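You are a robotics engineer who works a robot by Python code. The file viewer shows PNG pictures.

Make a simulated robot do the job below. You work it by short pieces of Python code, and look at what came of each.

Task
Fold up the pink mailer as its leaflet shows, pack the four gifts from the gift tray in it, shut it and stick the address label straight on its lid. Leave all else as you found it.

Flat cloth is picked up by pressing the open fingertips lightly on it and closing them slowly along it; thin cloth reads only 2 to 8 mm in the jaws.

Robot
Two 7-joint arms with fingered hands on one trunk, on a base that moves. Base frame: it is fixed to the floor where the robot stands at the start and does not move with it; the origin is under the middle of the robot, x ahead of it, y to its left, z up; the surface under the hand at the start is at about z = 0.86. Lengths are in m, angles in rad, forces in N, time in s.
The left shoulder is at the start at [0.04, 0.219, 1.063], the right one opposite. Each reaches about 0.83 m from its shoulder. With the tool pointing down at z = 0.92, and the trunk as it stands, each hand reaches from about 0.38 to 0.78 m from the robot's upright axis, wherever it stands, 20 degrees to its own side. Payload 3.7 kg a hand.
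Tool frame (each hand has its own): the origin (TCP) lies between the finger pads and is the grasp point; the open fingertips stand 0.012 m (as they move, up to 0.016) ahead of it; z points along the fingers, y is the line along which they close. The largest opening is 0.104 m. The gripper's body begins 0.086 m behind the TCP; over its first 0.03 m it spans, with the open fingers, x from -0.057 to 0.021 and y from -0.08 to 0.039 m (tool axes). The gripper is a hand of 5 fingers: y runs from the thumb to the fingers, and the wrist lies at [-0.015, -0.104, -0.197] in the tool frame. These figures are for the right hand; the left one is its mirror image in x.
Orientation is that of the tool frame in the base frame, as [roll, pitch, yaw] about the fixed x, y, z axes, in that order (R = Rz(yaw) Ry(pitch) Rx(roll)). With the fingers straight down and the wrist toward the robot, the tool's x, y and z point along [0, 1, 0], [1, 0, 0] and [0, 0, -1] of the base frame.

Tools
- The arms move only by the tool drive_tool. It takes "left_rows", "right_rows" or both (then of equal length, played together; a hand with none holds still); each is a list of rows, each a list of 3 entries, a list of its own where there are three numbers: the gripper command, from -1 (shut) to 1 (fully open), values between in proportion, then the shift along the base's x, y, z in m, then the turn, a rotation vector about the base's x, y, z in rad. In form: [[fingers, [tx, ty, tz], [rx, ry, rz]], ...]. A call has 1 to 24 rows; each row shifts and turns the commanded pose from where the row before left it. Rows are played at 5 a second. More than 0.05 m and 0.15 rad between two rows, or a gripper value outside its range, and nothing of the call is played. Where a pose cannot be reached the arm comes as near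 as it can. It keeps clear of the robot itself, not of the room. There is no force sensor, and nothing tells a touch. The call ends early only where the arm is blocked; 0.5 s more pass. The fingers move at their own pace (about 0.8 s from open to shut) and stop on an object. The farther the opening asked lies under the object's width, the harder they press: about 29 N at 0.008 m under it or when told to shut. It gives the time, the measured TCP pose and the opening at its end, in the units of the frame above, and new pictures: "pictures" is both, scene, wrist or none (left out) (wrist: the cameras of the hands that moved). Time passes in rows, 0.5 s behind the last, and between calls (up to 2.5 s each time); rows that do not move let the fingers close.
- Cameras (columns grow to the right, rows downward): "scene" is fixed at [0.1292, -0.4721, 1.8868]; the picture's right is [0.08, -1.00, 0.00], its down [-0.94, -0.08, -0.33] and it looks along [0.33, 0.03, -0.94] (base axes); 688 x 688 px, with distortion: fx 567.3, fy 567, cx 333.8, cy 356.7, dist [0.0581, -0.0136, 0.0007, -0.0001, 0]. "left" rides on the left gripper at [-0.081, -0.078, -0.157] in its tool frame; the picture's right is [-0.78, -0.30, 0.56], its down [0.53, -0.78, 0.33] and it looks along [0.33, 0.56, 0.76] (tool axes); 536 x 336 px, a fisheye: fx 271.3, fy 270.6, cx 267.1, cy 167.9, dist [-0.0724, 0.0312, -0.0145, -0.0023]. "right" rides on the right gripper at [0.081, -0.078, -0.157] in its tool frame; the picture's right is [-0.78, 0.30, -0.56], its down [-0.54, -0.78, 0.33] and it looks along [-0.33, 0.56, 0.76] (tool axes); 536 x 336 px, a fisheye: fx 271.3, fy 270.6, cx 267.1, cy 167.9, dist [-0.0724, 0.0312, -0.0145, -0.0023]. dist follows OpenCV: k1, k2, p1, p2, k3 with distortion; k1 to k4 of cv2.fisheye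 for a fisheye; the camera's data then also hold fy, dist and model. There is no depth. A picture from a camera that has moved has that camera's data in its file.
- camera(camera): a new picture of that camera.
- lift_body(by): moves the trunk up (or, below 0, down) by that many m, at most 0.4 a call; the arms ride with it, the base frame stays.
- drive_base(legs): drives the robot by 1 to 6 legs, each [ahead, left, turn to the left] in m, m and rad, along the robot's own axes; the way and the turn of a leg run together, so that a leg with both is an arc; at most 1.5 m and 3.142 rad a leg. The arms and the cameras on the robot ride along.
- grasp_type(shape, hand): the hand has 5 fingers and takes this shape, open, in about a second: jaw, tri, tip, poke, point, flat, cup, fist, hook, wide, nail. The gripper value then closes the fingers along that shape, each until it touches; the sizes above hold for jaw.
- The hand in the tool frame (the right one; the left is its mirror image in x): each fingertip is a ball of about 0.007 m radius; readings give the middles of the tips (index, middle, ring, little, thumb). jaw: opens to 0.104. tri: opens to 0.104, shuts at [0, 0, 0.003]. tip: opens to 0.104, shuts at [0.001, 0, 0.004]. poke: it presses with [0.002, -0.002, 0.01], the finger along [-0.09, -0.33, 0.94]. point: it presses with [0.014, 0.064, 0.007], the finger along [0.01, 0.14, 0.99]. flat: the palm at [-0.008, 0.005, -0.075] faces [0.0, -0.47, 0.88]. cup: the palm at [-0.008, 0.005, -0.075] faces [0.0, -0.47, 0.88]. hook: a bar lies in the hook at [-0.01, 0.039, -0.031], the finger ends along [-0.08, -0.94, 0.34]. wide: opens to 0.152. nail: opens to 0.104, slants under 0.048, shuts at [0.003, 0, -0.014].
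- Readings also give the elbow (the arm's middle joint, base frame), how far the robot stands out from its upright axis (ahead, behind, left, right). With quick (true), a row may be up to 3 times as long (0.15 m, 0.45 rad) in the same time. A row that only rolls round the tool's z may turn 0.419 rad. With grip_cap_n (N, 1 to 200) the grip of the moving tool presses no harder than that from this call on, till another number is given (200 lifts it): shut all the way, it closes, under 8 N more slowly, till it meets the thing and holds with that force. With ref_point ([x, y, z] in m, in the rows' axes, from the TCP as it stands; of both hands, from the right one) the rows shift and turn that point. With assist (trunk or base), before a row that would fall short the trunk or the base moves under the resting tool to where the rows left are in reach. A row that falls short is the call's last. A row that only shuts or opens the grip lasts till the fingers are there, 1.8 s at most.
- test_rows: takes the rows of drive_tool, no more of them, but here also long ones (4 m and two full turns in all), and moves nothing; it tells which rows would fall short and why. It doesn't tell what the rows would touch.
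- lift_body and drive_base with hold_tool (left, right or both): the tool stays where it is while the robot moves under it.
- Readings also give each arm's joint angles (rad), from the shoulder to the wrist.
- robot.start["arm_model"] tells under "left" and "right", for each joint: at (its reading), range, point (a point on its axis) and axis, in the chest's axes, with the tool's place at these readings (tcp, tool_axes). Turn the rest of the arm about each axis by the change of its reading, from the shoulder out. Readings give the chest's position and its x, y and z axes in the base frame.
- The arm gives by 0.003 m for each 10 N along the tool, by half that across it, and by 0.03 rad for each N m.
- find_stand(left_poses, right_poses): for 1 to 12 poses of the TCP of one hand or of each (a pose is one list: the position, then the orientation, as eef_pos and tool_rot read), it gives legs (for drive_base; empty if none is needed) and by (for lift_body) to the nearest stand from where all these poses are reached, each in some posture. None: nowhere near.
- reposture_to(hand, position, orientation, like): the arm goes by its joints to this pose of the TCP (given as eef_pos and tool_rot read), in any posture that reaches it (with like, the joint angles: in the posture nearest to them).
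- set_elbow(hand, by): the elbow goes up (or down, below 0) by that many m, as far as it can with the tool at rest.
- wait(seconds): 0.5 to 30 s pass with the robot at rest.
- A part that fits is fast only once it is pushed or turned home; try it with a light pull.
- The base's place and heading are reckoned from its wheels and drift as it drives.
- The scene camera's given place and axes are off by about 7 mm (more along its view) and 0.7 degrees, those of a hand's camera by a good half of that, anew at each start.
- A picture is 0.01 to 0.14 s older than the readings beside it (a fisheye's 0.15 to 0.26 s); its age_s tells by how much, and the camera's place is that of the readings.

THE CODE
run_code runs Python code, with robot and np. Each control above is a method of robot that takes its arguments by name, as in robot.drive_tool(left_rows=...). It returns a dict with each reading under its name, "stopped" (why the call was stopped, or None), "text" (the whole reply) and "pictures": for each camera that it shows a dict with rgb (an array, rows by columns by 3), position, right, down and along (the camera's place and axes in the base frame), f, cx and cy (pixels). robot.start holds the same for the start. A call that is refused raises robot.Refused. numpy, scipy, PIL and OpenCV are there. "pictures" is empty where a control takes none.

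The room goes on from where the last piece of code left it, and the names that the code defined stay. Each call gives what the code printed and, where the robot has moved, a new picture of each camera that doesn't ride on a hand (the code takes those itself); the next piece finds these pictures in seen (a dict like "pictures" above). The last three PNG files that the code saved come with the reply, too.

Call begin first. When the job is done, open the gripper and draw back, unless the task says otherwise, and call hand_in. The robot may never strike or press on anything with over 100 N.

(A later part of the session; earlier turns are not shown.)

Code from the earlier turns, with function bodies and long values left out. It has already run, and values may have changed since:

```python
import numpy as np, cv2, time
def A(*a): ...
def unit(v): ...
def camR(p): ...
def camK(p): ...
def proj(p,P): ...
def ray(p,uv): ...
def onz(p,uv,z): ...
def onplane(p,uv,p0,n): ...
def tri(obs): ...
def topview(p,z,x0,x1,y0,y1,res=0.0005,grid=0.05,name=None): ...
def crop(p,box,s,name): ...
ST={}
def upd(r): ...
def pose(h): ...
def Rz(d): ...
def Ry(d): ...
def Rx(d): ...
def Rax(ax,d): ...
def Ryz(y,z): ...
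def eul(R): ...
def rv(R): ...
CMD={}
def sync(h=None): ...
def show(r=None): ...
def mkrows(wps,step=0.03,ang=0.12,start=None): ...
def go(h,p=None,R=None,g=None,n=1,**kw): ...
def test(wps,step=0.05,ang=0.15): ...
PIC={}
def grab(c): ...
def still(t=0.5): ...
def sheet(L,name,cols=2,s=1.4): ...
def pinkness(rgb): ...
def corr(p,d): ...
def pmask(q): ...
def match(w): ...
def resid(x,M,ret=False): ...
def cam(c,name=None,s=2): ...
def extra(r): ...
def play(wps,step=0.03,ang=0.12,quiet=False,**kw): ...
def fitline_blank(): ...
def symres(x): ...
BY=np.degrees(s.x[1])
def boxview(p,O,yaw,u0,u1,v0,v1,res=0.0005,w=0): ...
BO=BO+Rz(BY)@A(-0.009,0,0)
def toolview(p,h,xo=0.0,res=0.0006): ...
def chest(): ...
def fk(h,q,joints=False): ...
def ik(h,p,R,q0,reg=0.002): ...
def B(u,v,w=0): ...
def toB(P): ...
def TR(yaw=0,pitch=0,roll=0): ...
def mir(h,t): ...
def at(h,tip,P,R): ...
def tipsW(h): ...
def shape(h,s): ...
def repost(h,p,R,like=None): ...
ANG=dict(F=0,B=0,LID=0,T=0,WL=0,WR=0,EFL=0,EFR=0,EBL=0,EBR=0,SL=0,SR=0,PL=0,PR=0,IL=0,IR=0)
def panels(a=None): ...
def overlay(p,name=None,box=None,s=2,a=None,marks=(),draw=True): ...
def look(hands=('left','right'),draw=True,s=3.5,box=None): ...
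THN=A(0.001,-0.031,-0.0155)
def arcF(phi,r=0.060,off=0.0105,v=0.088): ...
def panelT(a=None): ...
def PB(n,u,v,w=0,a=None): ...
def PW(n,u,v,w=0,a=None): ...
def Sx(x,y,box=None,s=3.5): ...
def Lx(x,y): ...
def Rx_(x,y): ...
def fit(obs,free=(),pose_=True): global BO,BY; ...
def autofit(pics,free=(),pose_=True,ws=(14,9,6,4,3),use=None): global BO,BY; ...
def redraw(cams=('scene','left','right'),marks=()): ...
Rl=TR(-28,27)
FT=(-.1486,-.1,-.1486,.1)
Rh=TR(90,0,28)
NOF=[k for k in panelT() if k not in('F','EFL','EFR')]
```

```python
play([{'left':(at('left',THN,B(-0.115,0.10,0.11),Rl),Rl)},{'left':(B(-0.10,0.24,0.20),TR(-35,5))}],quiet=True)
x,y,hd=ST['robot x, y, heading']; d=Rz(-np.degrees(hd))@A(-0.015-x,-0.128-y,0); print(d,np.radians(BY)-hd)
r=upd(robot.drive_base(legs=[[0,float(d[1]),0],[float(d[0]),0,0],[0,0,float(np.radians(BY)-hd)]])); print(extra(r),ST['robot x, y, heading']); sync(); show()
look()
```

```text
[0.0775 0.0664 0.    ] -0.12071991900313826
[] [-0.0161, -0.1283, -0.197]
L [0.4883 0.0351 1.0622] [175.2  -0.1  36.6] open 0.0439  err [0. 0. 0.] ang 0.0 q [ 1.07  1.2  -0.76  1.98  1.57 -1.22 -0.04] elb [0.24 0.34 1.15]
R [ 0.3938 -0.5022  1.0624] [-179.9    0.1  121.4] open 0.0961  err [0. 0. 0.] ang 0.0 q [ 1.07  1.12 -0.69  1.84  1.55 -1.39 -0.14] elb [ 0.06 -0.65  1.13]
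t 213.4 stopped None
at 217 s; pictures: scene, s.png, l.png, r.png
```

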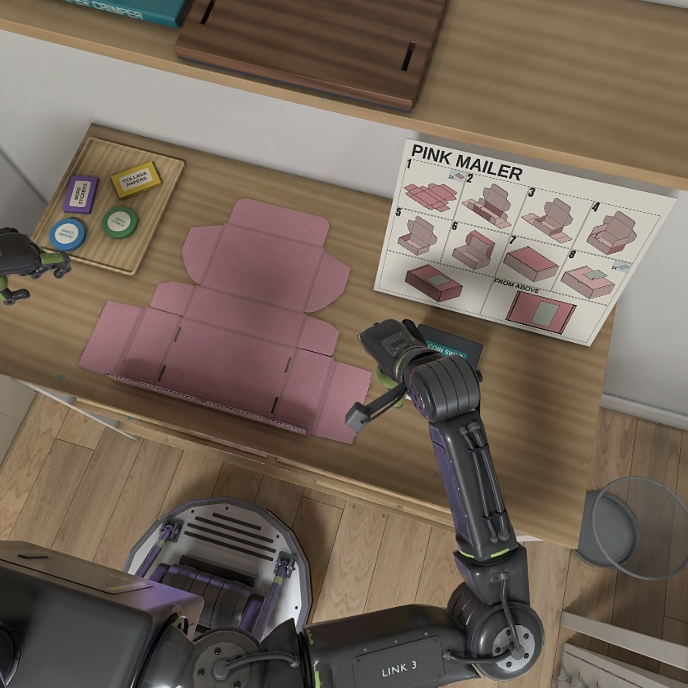

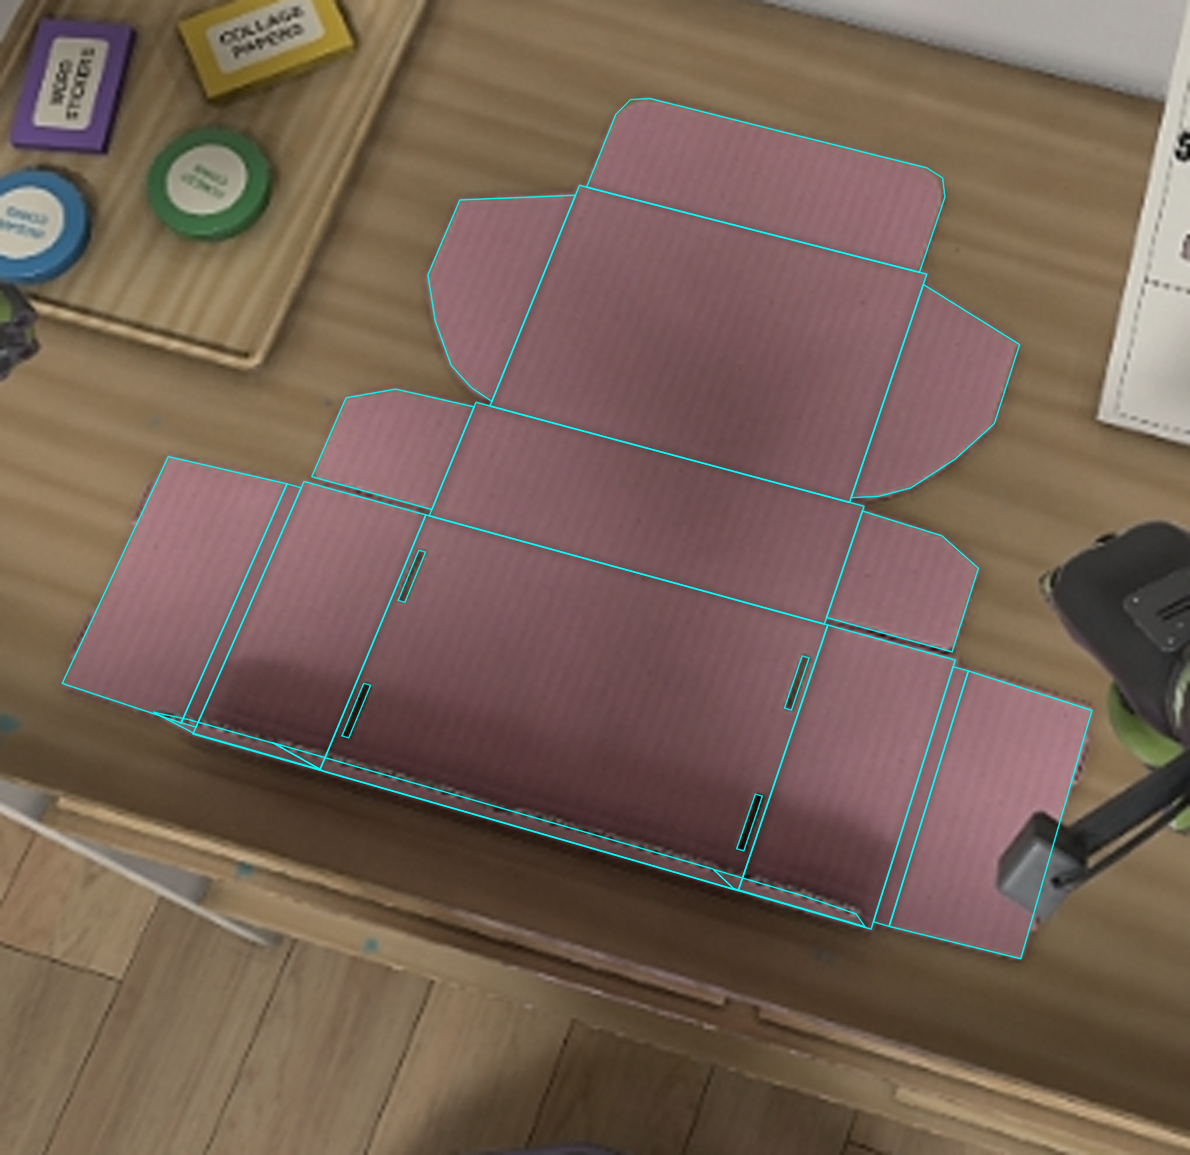

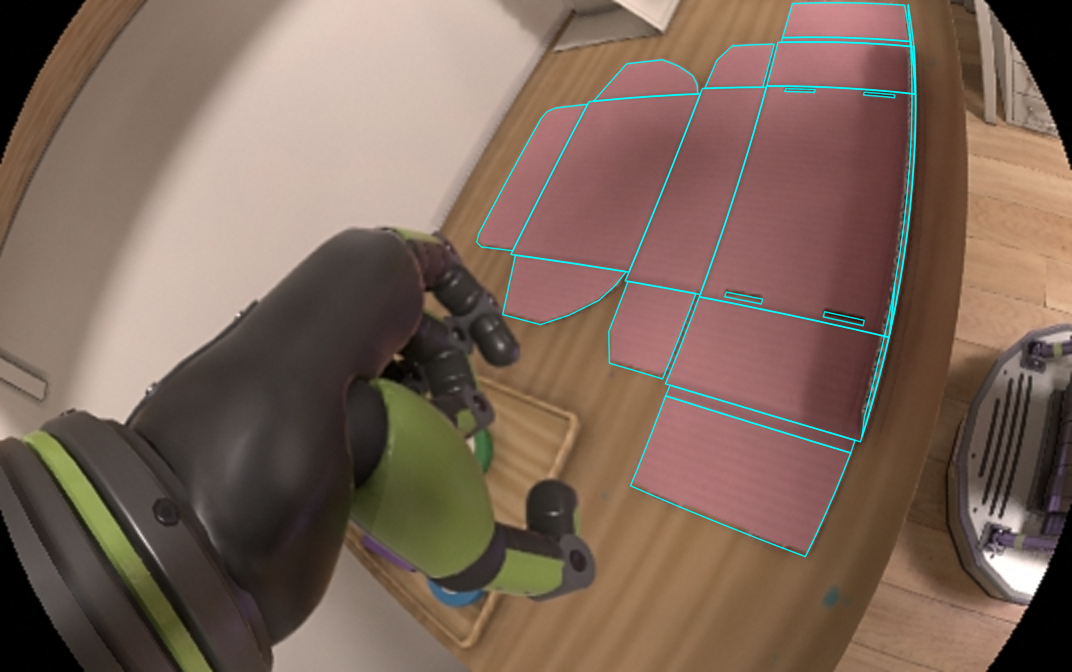

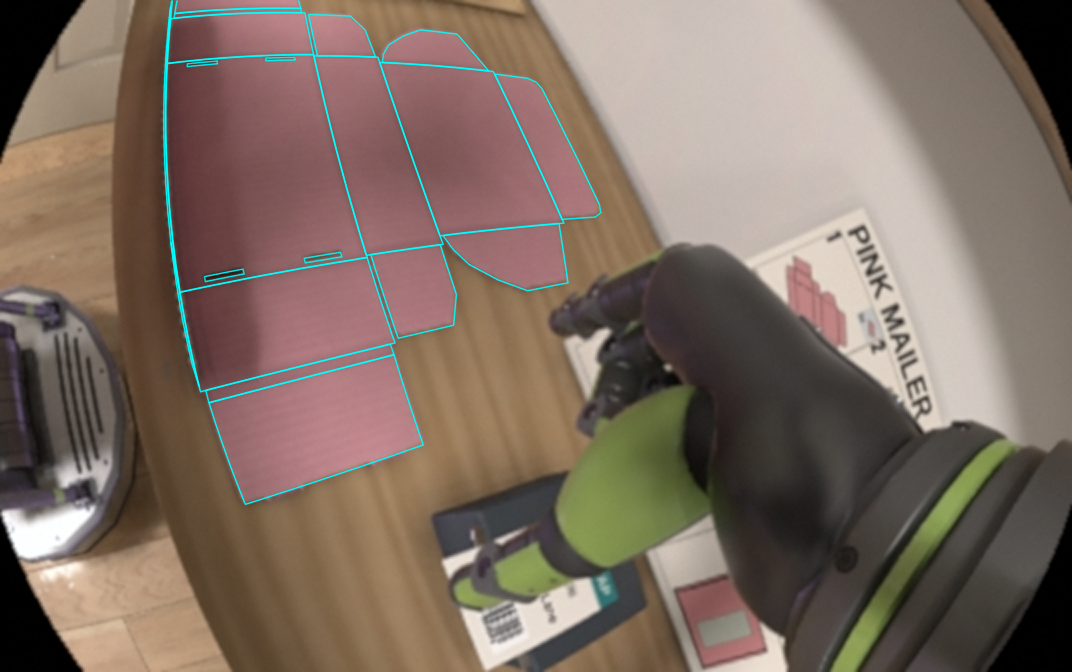

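```python
b0,y0=BO.copy(),BY
autofit([PIC['left'],PIC['right']],use=NOF,ws=(5,4,3)); print(BO-b0,BY-y0); BO,BY=b0,y0
shape('right','jaw')
Rh=TR(10,0.5)
play([{'right':(B(0.0,0.0,0.15),Rh,0.8)},{'right':(B(-0.003,0.0,0.03),Rh)},{'right':(B(-0.003,0.0,0.006),Rh),'step':0.005}])
print(toB(tipsW('right')))
Rl=TR(-52,9); hd_=Rz(-52)@A(1,0,0)
E=A(0.180,0.148,0)
w1=[{'left':(at('left',THN,B(*(E-hd_*0.016+A(0,0,0.05))),Rl),Rl)},{'left':(at('left',THN,B(*(E-hd_*0.016+A(0,0,0.014))),Rl),Rl),'step':0.01}]
r=test(w1)
if 'every row' in r['text']:
    play(w1)
    for w in (0.010,0.007,0.005,0.003):
        go('left',at('left',THN,B(*(E-hd_*0.016+A(0,0,w))),Rl),quiet=True)
        print(w,np.round((pose('left')[0]-CMD['left'][0])*1000,1),toB(tipsW('left'))[[0,4]].ravel(),ST['left_fingertips'][4])
    look()
```

```text
BO [ 0.4346 -0.2183  0.8608] BY -11.53 {} n 621 med 0.53
[-0.0011 -0.0003  0.    ] 0.028963974787595603
L [0.4893 0.0344 1.0617] [175.    0.1  36.6] open 0.0439  err [ 1.  -0.7 -0.5] ang 0.3 q [ 1.07  1.2  -0.76  1.97  1.56 -1.22 -0.04] elb [0.24 0.34 1.14]
R [ 0.4347 -0.2153  0.8724] [178.7   0.1  88.2] open 0.0931  err [1.9 2.1 5.6] ang 0.8 q [ 0.96  0.37 -1.31  1.91  0.41 -1.52  1.2 ] elb [ 0.21 -0.49  1.03]
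t 224.7 stopped None
[[ 0.0494  0.0173  0.0096]
 [ 0.0525  0.0004  0.0105]
 [ 0.0574 -0.0151  0.0124]
 [ 0.0578 -0.0304  0.0295]
 [-0.0564 -0.0074  0.008 ]]
every row is in reach
left fingertips at the last pose, as now bent (base frame): [[0.662, -0.148, 0.882], [0.654, -0.11, 0.909], [0.666, -0.099, 0.917], [0.675, -0.092, 0.923], [0.636, -0.096, 0.874]]
L [ 0.651  -0.1232  0.8632] [171.    0.2  26.4] open 0.0439  err [ 0.8  0.7 -1.2] ang 0.2 q [ 1.03  0.42 -0.9   0.95  1.43 -0.94 -0.72] elb [0.34 0.14 1.05]
R [ 0.4335 -0.2167  0.873 ] [178.6   0.1  88.4] open 0.0943  err [0.7 0.7 6.2] ang 0.9 q [ 0.96  0.37 -1.31  1.92  0.41 -1.53  1.2 ] elb [ 0.21 -0.49  1.03]
t 228.0 stopped None
0.01 [ 2.6 -0.2  0.2] [0.209  0.1137 0.0184 0.1733 0.1602 0.0093] [-0.0009, -0.0302, -0.0144]
0.007 [0.7 0.1 1.3] [0.2071 0.1136 0.0165 0.1714 0.1601 0.0074] [-0.0009, -0.0302, -0.0144]
0.005 [ 1.2 -0.   3.1] [0.2076 0.1136 0.0163 0.1708 0.1608 0.0076] [-0.0013, -0.0314, -0.015]
0.003 [ 0.8 -0.   5. ] [0.2072 0.1135 0.0161 0.1714 0.159  0.0079] [-0.0016, -0.0294, -0.0151]
at 230 s; pictures: scene, s.png, l.png, r.png
```

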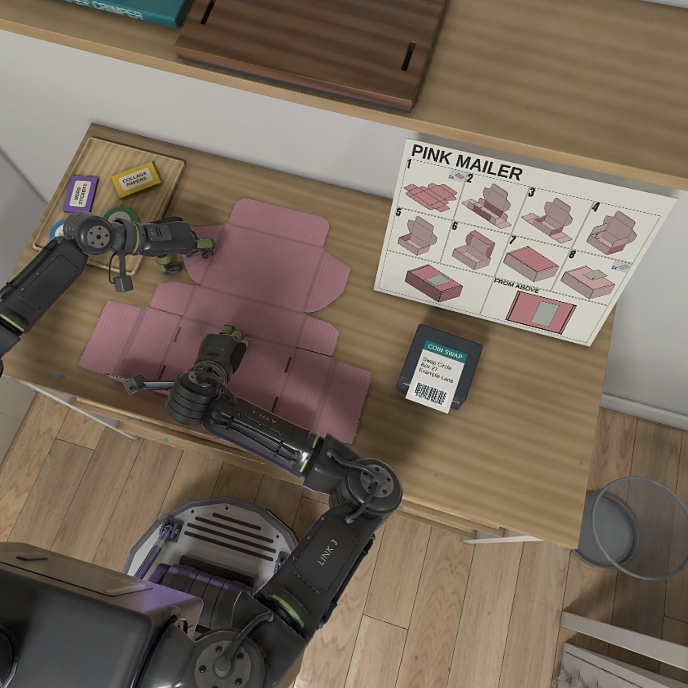

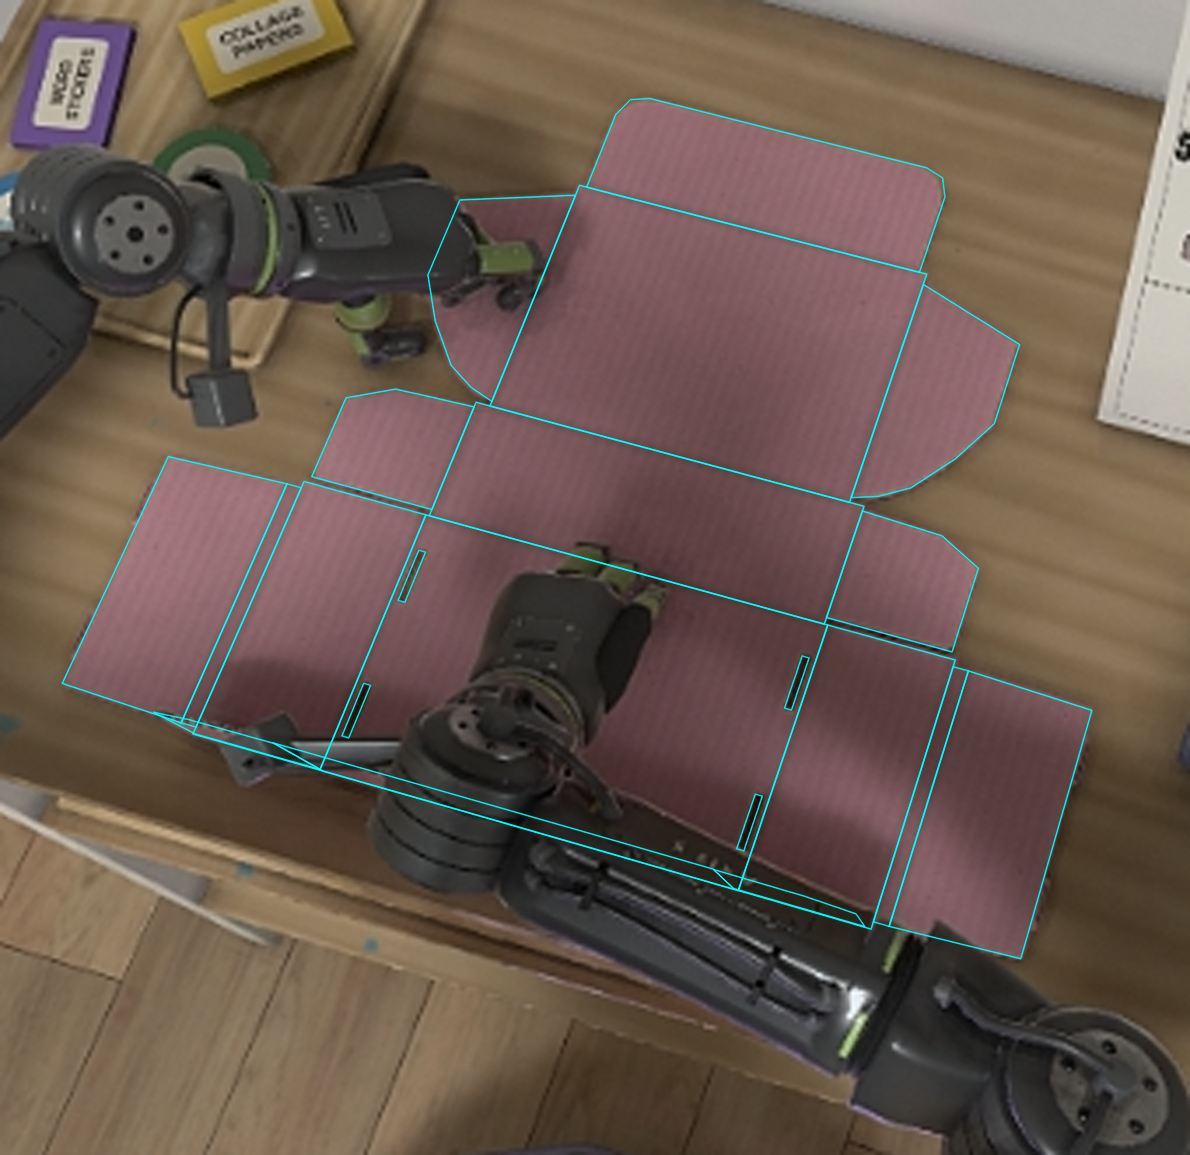

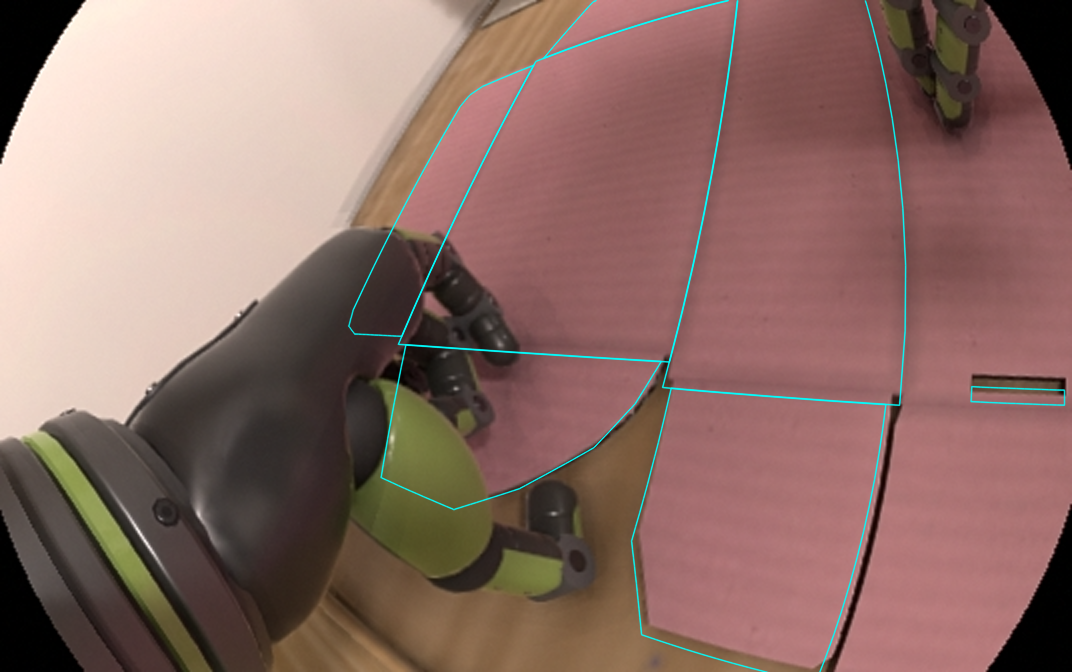

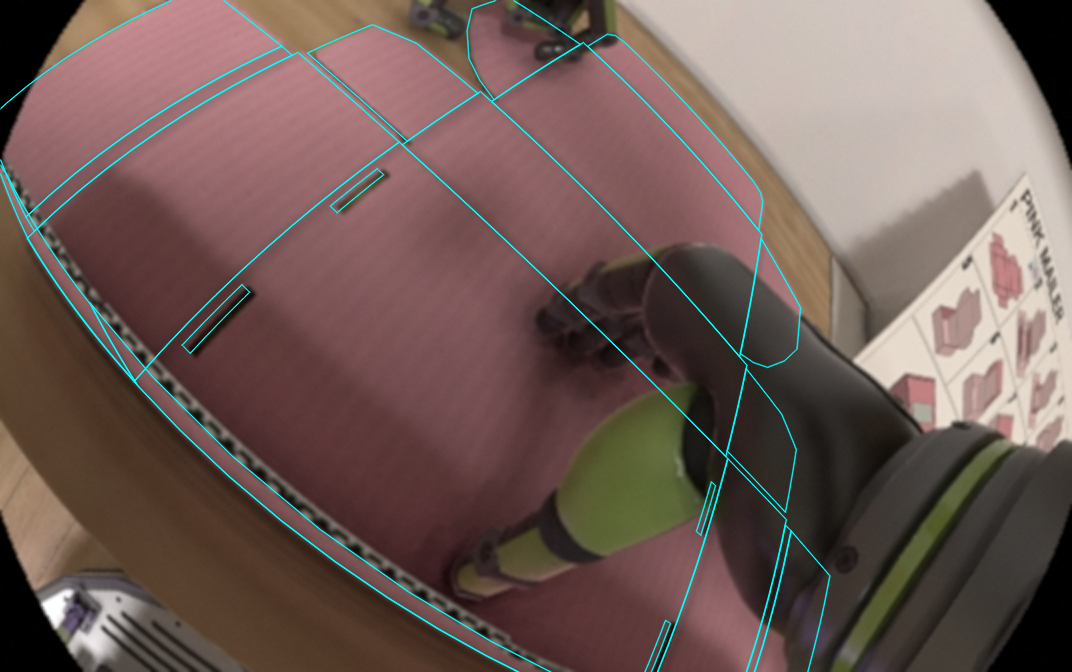

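```python
go('left',at('left',THN,B(*(E-hd_*0.016+A(0,0,0.0055))),Rl),quiet=True)
for s_ in (-0.010,-0.005,0.0):
    go('left',at('left',THN,B(*(E+hd_*s_+A(0,0,0.0055))),Rl),step=0.002,quiet=True)
    print(s_,np.round((pose('left')[0]-CMD['left'][0])*1000,1),toB(tipsW('left'))[[0,4]].ravel(),ST['left_fingertips'][4])
look(draw=False); overlay(PIC['scene'],'s.png',(140,210,280,350),8)
```

```text
-0.01 [1.  0.1 1.8] [0.2111 0.1089 0.0154 0.175  0.157  0.0072] [-0.0003, -0.0315, -0.0153]
-0.005 [1.8 1.5 1.8] [0.2147 0.1065 0.0154 0.1782 0.1537 0.0063] [-0.0011, -0.0312, -0.0144]
0.0 [0.4 2.  0.8] [0.2164 0.1027 0.0143 0.1803 0.1494 0.0071] [-0.0011, -0.0303, -0.016]
at 233 s; pictures: scene, l.png, r.png, s.png
```

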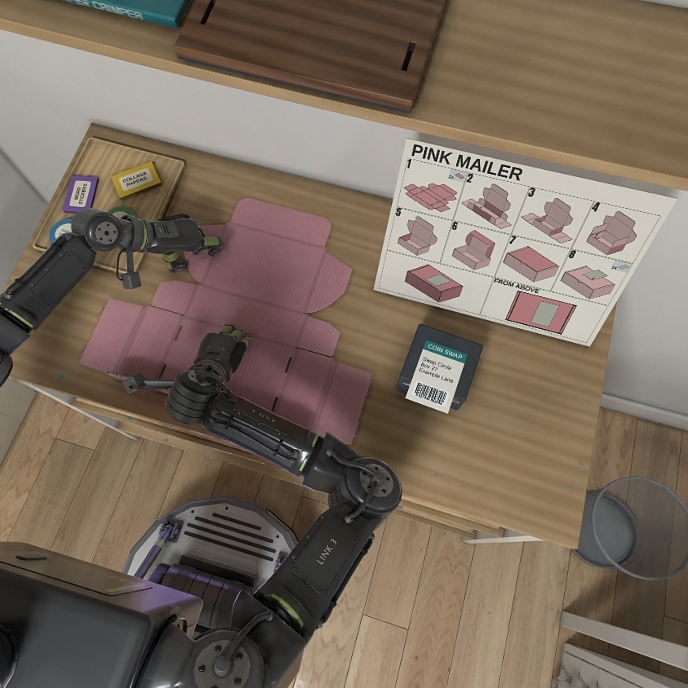

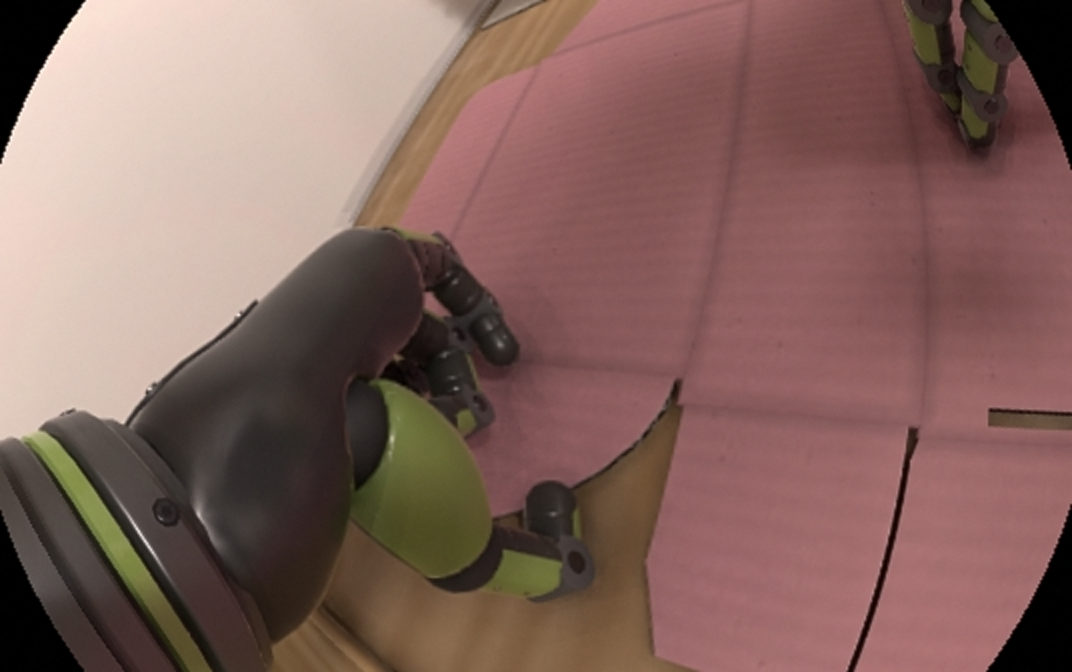

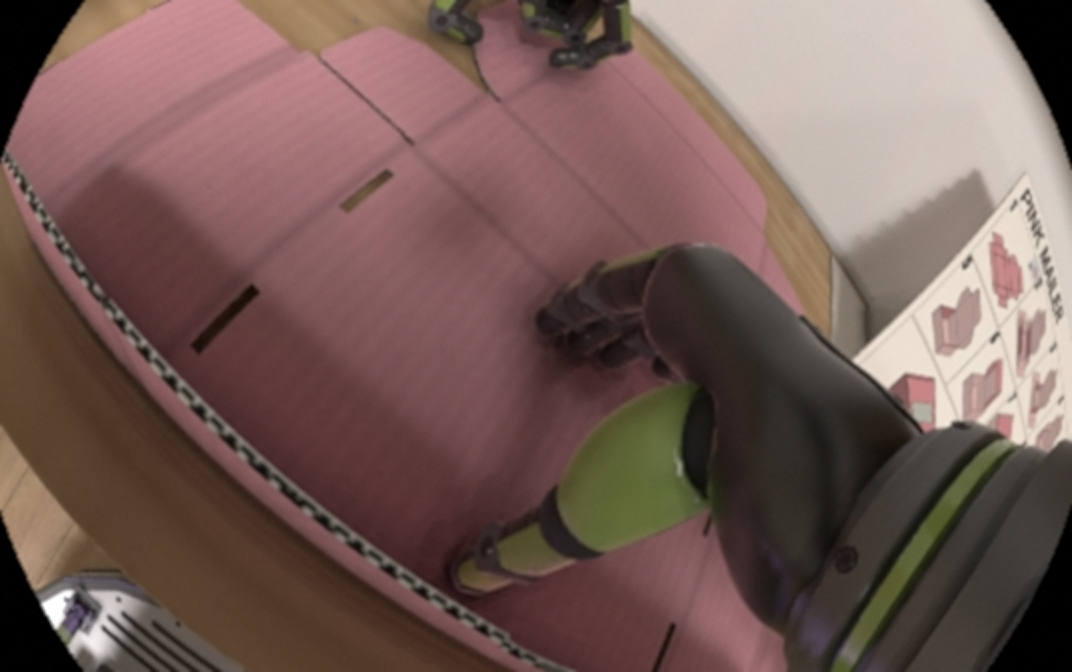

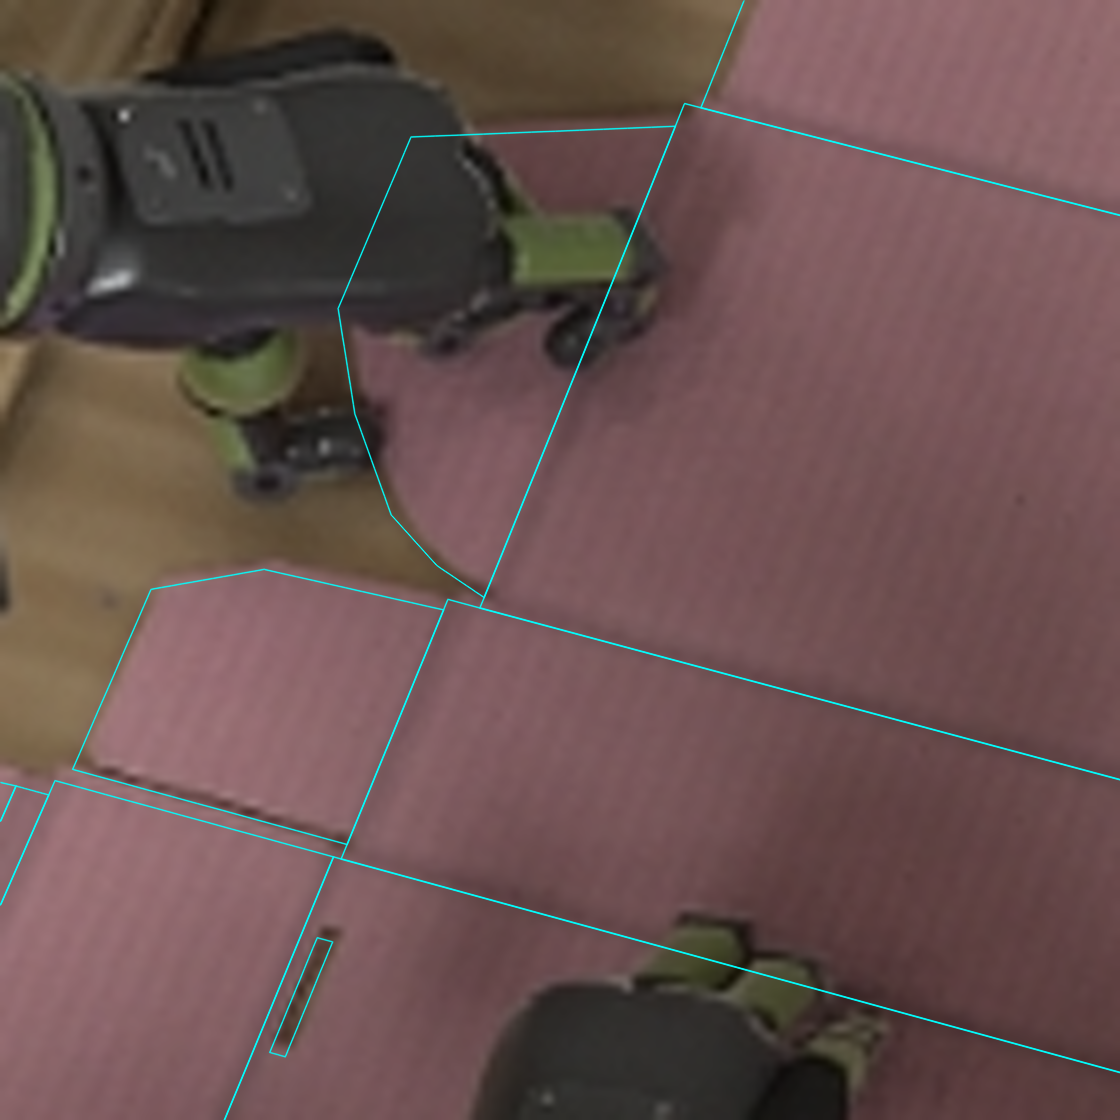

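```python
go('left',at('left',THN,B(*(E+hd_*0.002+A(0,0,0.019))),Rl),step=0.002)
look(draw=False); overlay(PIC['scene'],'s.png',(140,210,280,350),8)
```

```text
L [ 0.6584 -0.1397  0.8686] [171.    0.2  26.5] open 0.0444  err [ 0.1  0.3 -0.8] ang 0.2 q [ 1.07  0.38 -0.94  0.88  1.45 -0.92 -0.72] elb [0.35 0.12 1.06]
R [ 0.4356 -0.2173  0.8734] [178.6   0.1  88.4] open 0.094  err [2.8 0.1 6.6] ang 0.9 q [ 0.96  0.37 -1.31  1.91  0.41 -1.53  1.2 ] elb [ 0.21 -0.49  1.02]
t 235.4 stopped None
at 235 s; pictures: scene, l.png, r.png, s.png
```

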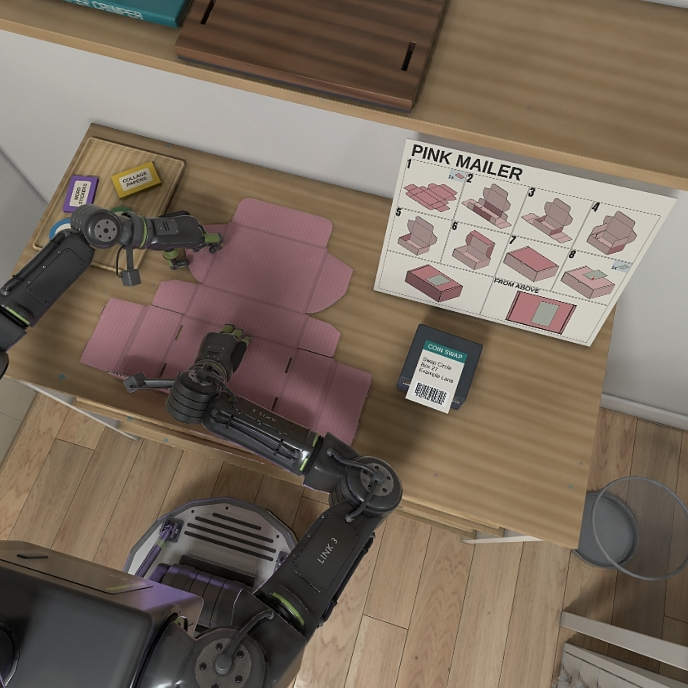

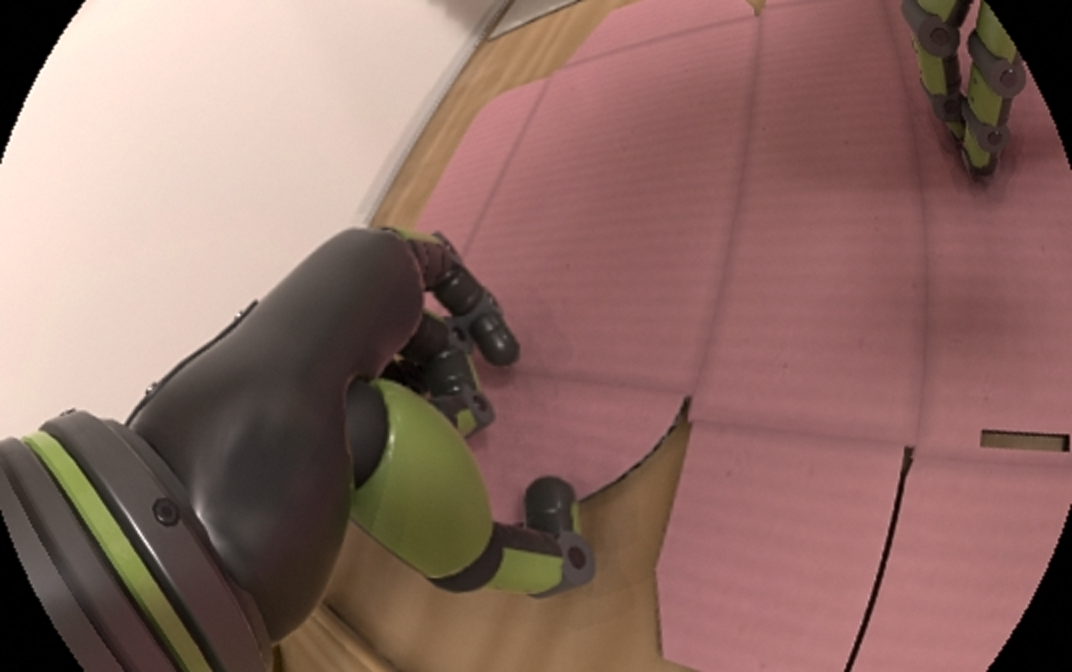

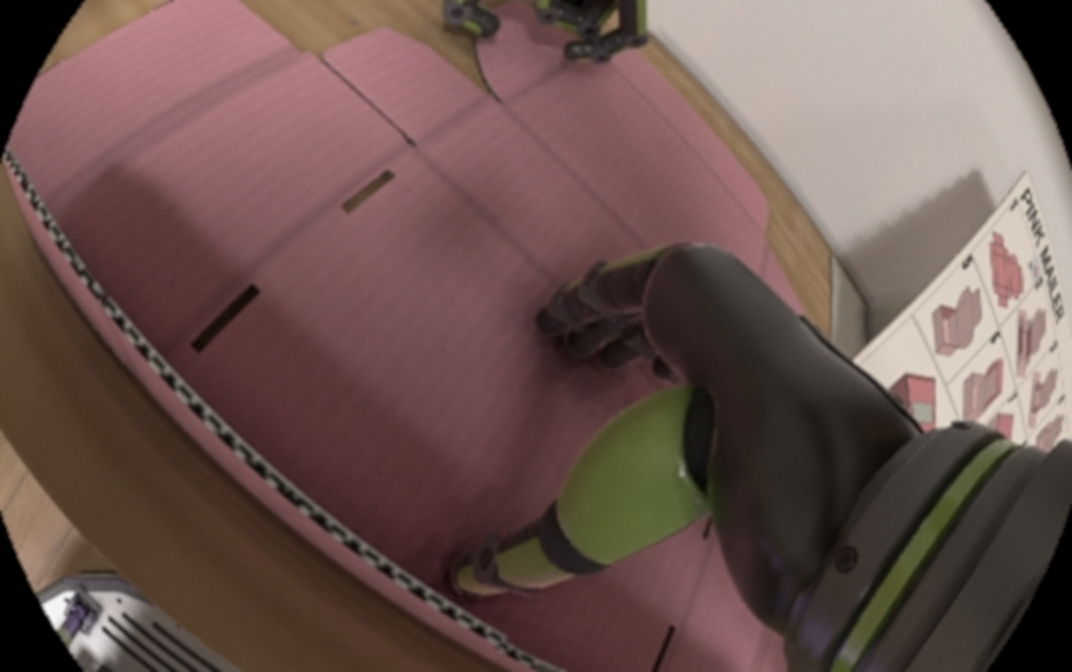

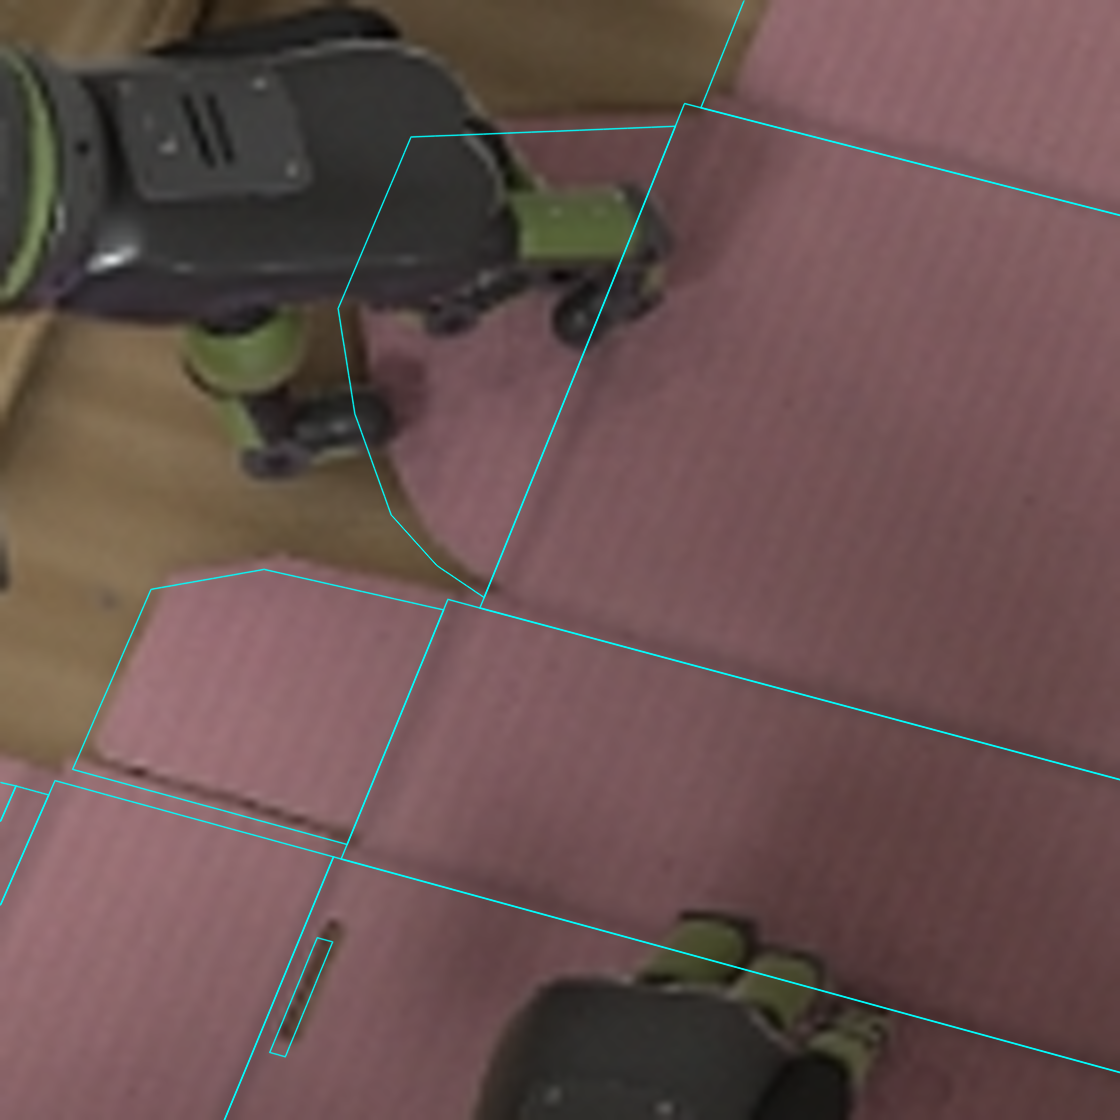

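```python
Rl=TR(-60,25)
play([{'left':(at('left',THN,B(0.16,0.19,0.11),Rl),Rl),'right':(CMD['right'][0]+A(0,0,0.10),None,None),'step':0.02}],quiet=True)
autofit([cam('scene'),cam('left')],use=NOF,ws=(9,6,4,3))
Rh=TR(0,0)
play([{'right':(B(-0.080,0.035,0.11),Rh,-0.3)},{'right':(B(-0.079,0.035,0.042),Rh),'step':0.015}])
print(toB(tipsW('right')))
look(('right',))
```

```text
BO [ 0.4379 -0.2199  0.8608] BY -12.61 {} n 501 med 0.60
L [ 0.6437 -0.0977  0.9704] [154.9   0.2  18.5] open 0.0448  err [ 1.2 -1.2  0.5] ang 0.3 q [ 1.    0.58 -0.7   1.13  1.72 -1.03 -0.93] elb [0.33 0.19 1.06]
R [ 0.3698 -0.1672  0.9019] [-180.     0.3   77.6] open 0.0359  err [ 1.4  1.3 -0.9] ang 0.4 q [ 1.25  0.21 -1.61  2.05  0.61 -1.79  1.77] elb [ 0.26 -0.45  1.09]
t 239.8 stopped None
[[-0.0536  0.0427  0.0377]
 [-0.0529  0.026   0.0376]
 [-0.0513  0.0099  0.042 ]
 [-0.0497 -0.0063  0.0534]
 [-0.1035  0.037   0.0386]]
at 240 s; pictures: scene, s.png, r.png
```

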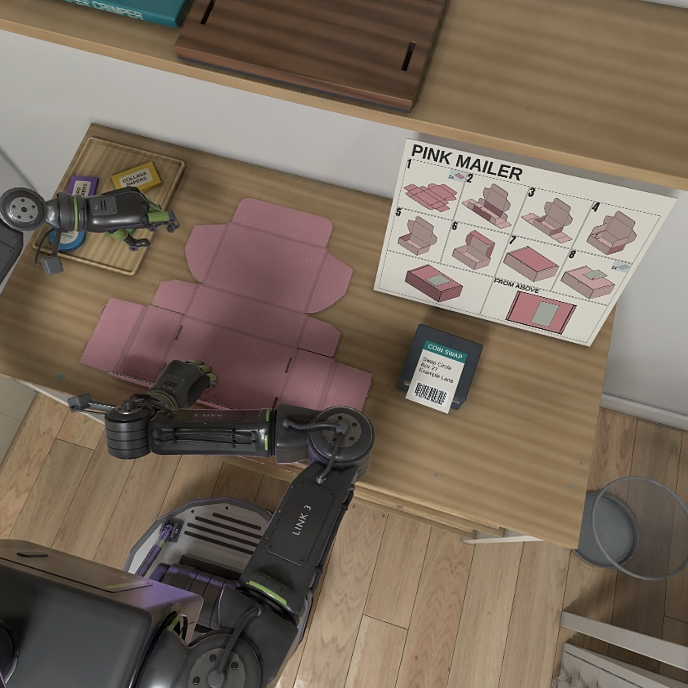

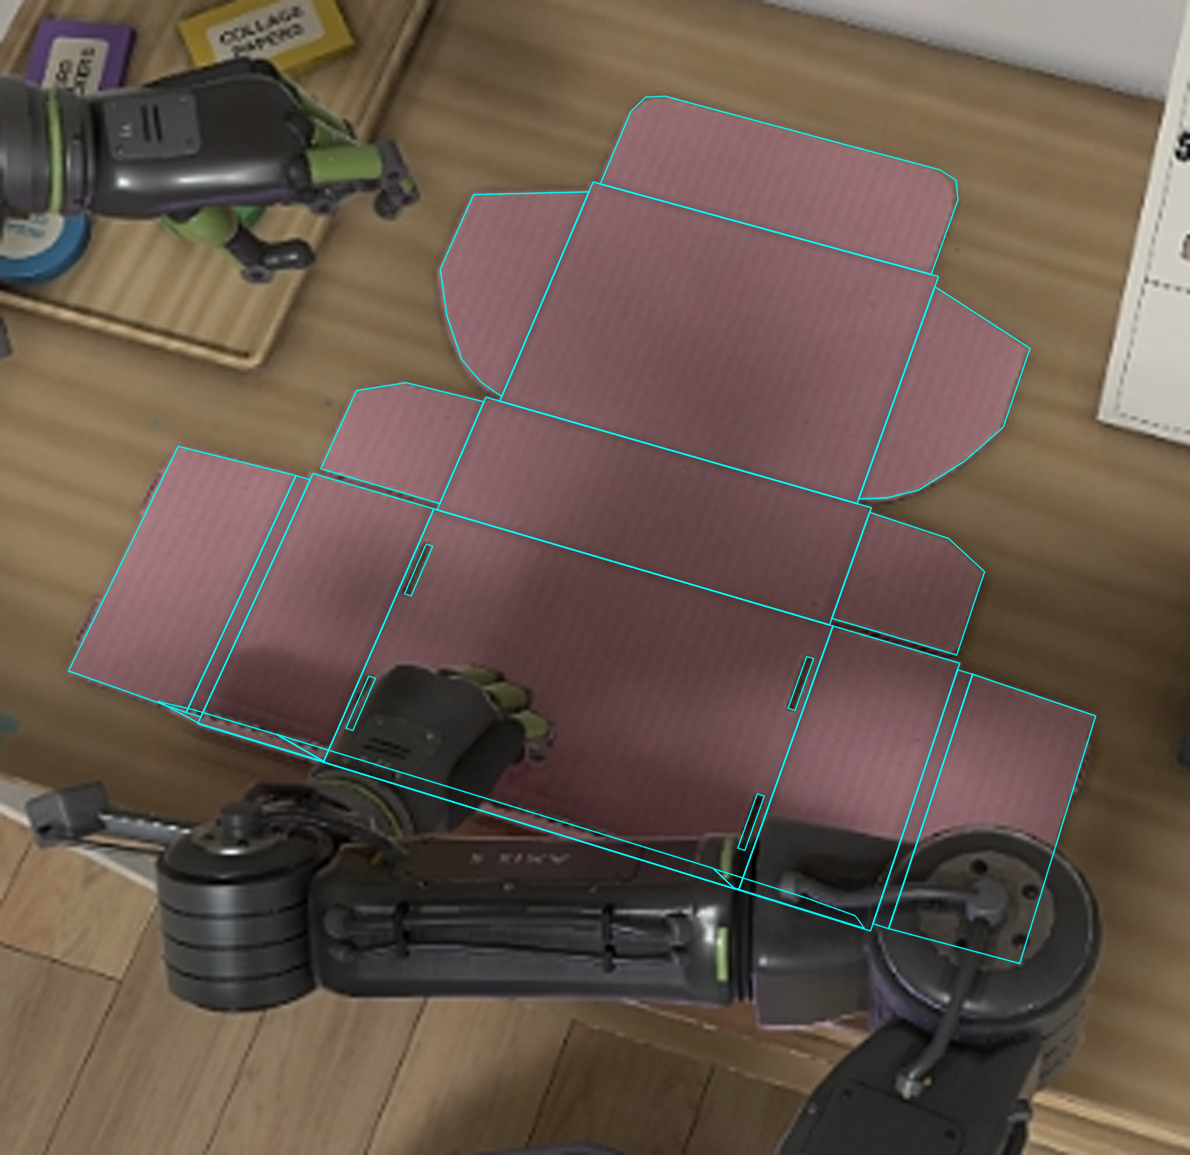

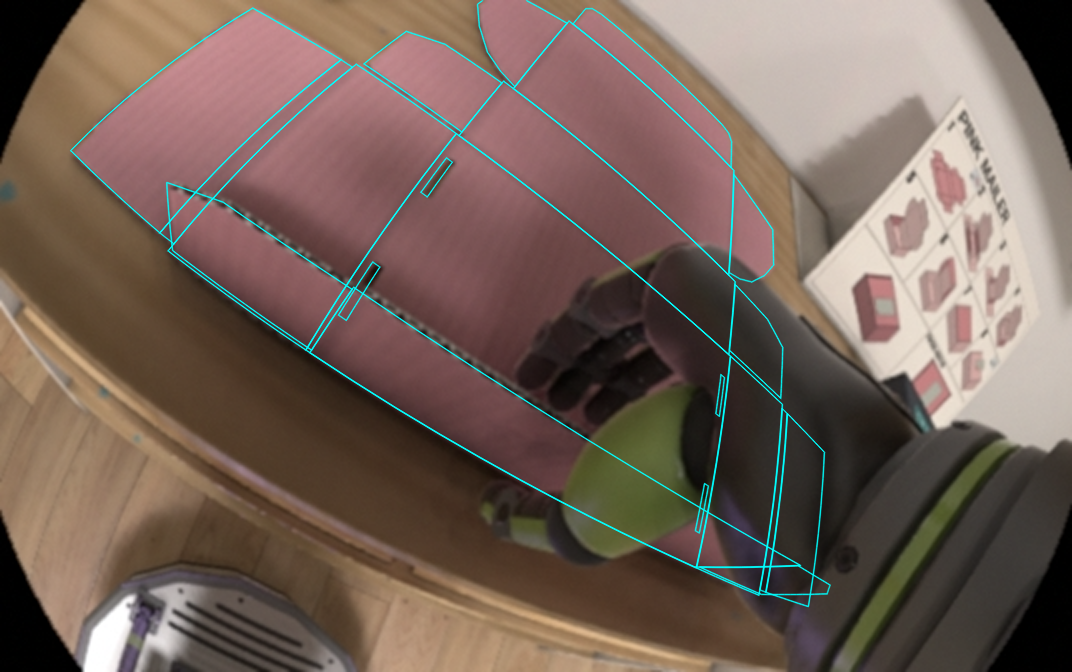

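```python
def liftF(deg,pit):
    a=np.radians(deg); d=A(-0.079-0.368,0.042); u=0.368+d[0]*np.cos(a)+d[1]*np.sin(a); w=-d[0]*np.sin(a)+d[1]*np.cos(a)
    return (B(u,0.035,w),TR(0,pit))
wl=[{'right':liftF(d,-d*0.25),'step':0.012} for d in (3,6,9,11.5)]
r=test(wl)
if 'every row' in r['text']:
    play([{'right':(None,None,-0.8),'n':3},{'right':(None,None,-1),'n':2},{'right':(None,None,-1),'n':3}],grip_cap_n=12)
    play(wl); look()
```

```text
every row is in reach
right fingertips at the last pose, as now bent (base frame): [[0.412, -0.172, 0.984], [0.409, -0.189, 0.984], [0.406, -0.205, 0.988], [0.405, -0.221, 1.0], [0.361, -0.167, 0.987]]
L [ 0.6435 -0.0979  0.9704] [154.9   0.2  18.5] open 0.0448  err [ 1.  -1.4  0.5] ang 0.3 q [ 1.    0.58 -0.7   1.13  1.72 -1.03 -0.93] elb [0.33 0.19 1.06]
R [ 0.368  -0.1692  0.901 ] [180.    0.1  77.5] open 0.0067  err [-0.4 -0.7 -1.8] ang 0.1 q [ 1.25  0.21 -1.61  2.06  0.61 -1.8   1.77] elb [ 0.26 -0.45  1.09]
t 243.1 stopped None
L [ 0.6439 -0.0978  0.971 ] [154.9   0.1  18.6] open 0.0448  err [ 1.4 -1.3  1.1] ang 0.2 q [ 1.    0.59 -0.72  1.13  1.74 -1.02 -0.93] elb [0.33 0.19 1.05]
R [ 0.3874 -0.1731  0.9896] [-176.9   -0.1   77.6] open 0.0065  err [ 2.1 -0.8 -1.5] ang 0.4 q [ 1.52  0.22 -1.52  2.03  0.96 -1.76  1.75] elb [ 0.28 -0.46  1.18]
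t 245.2 stopped None
at 245 s; pictures: scene, s.png, l.png, r.png
```

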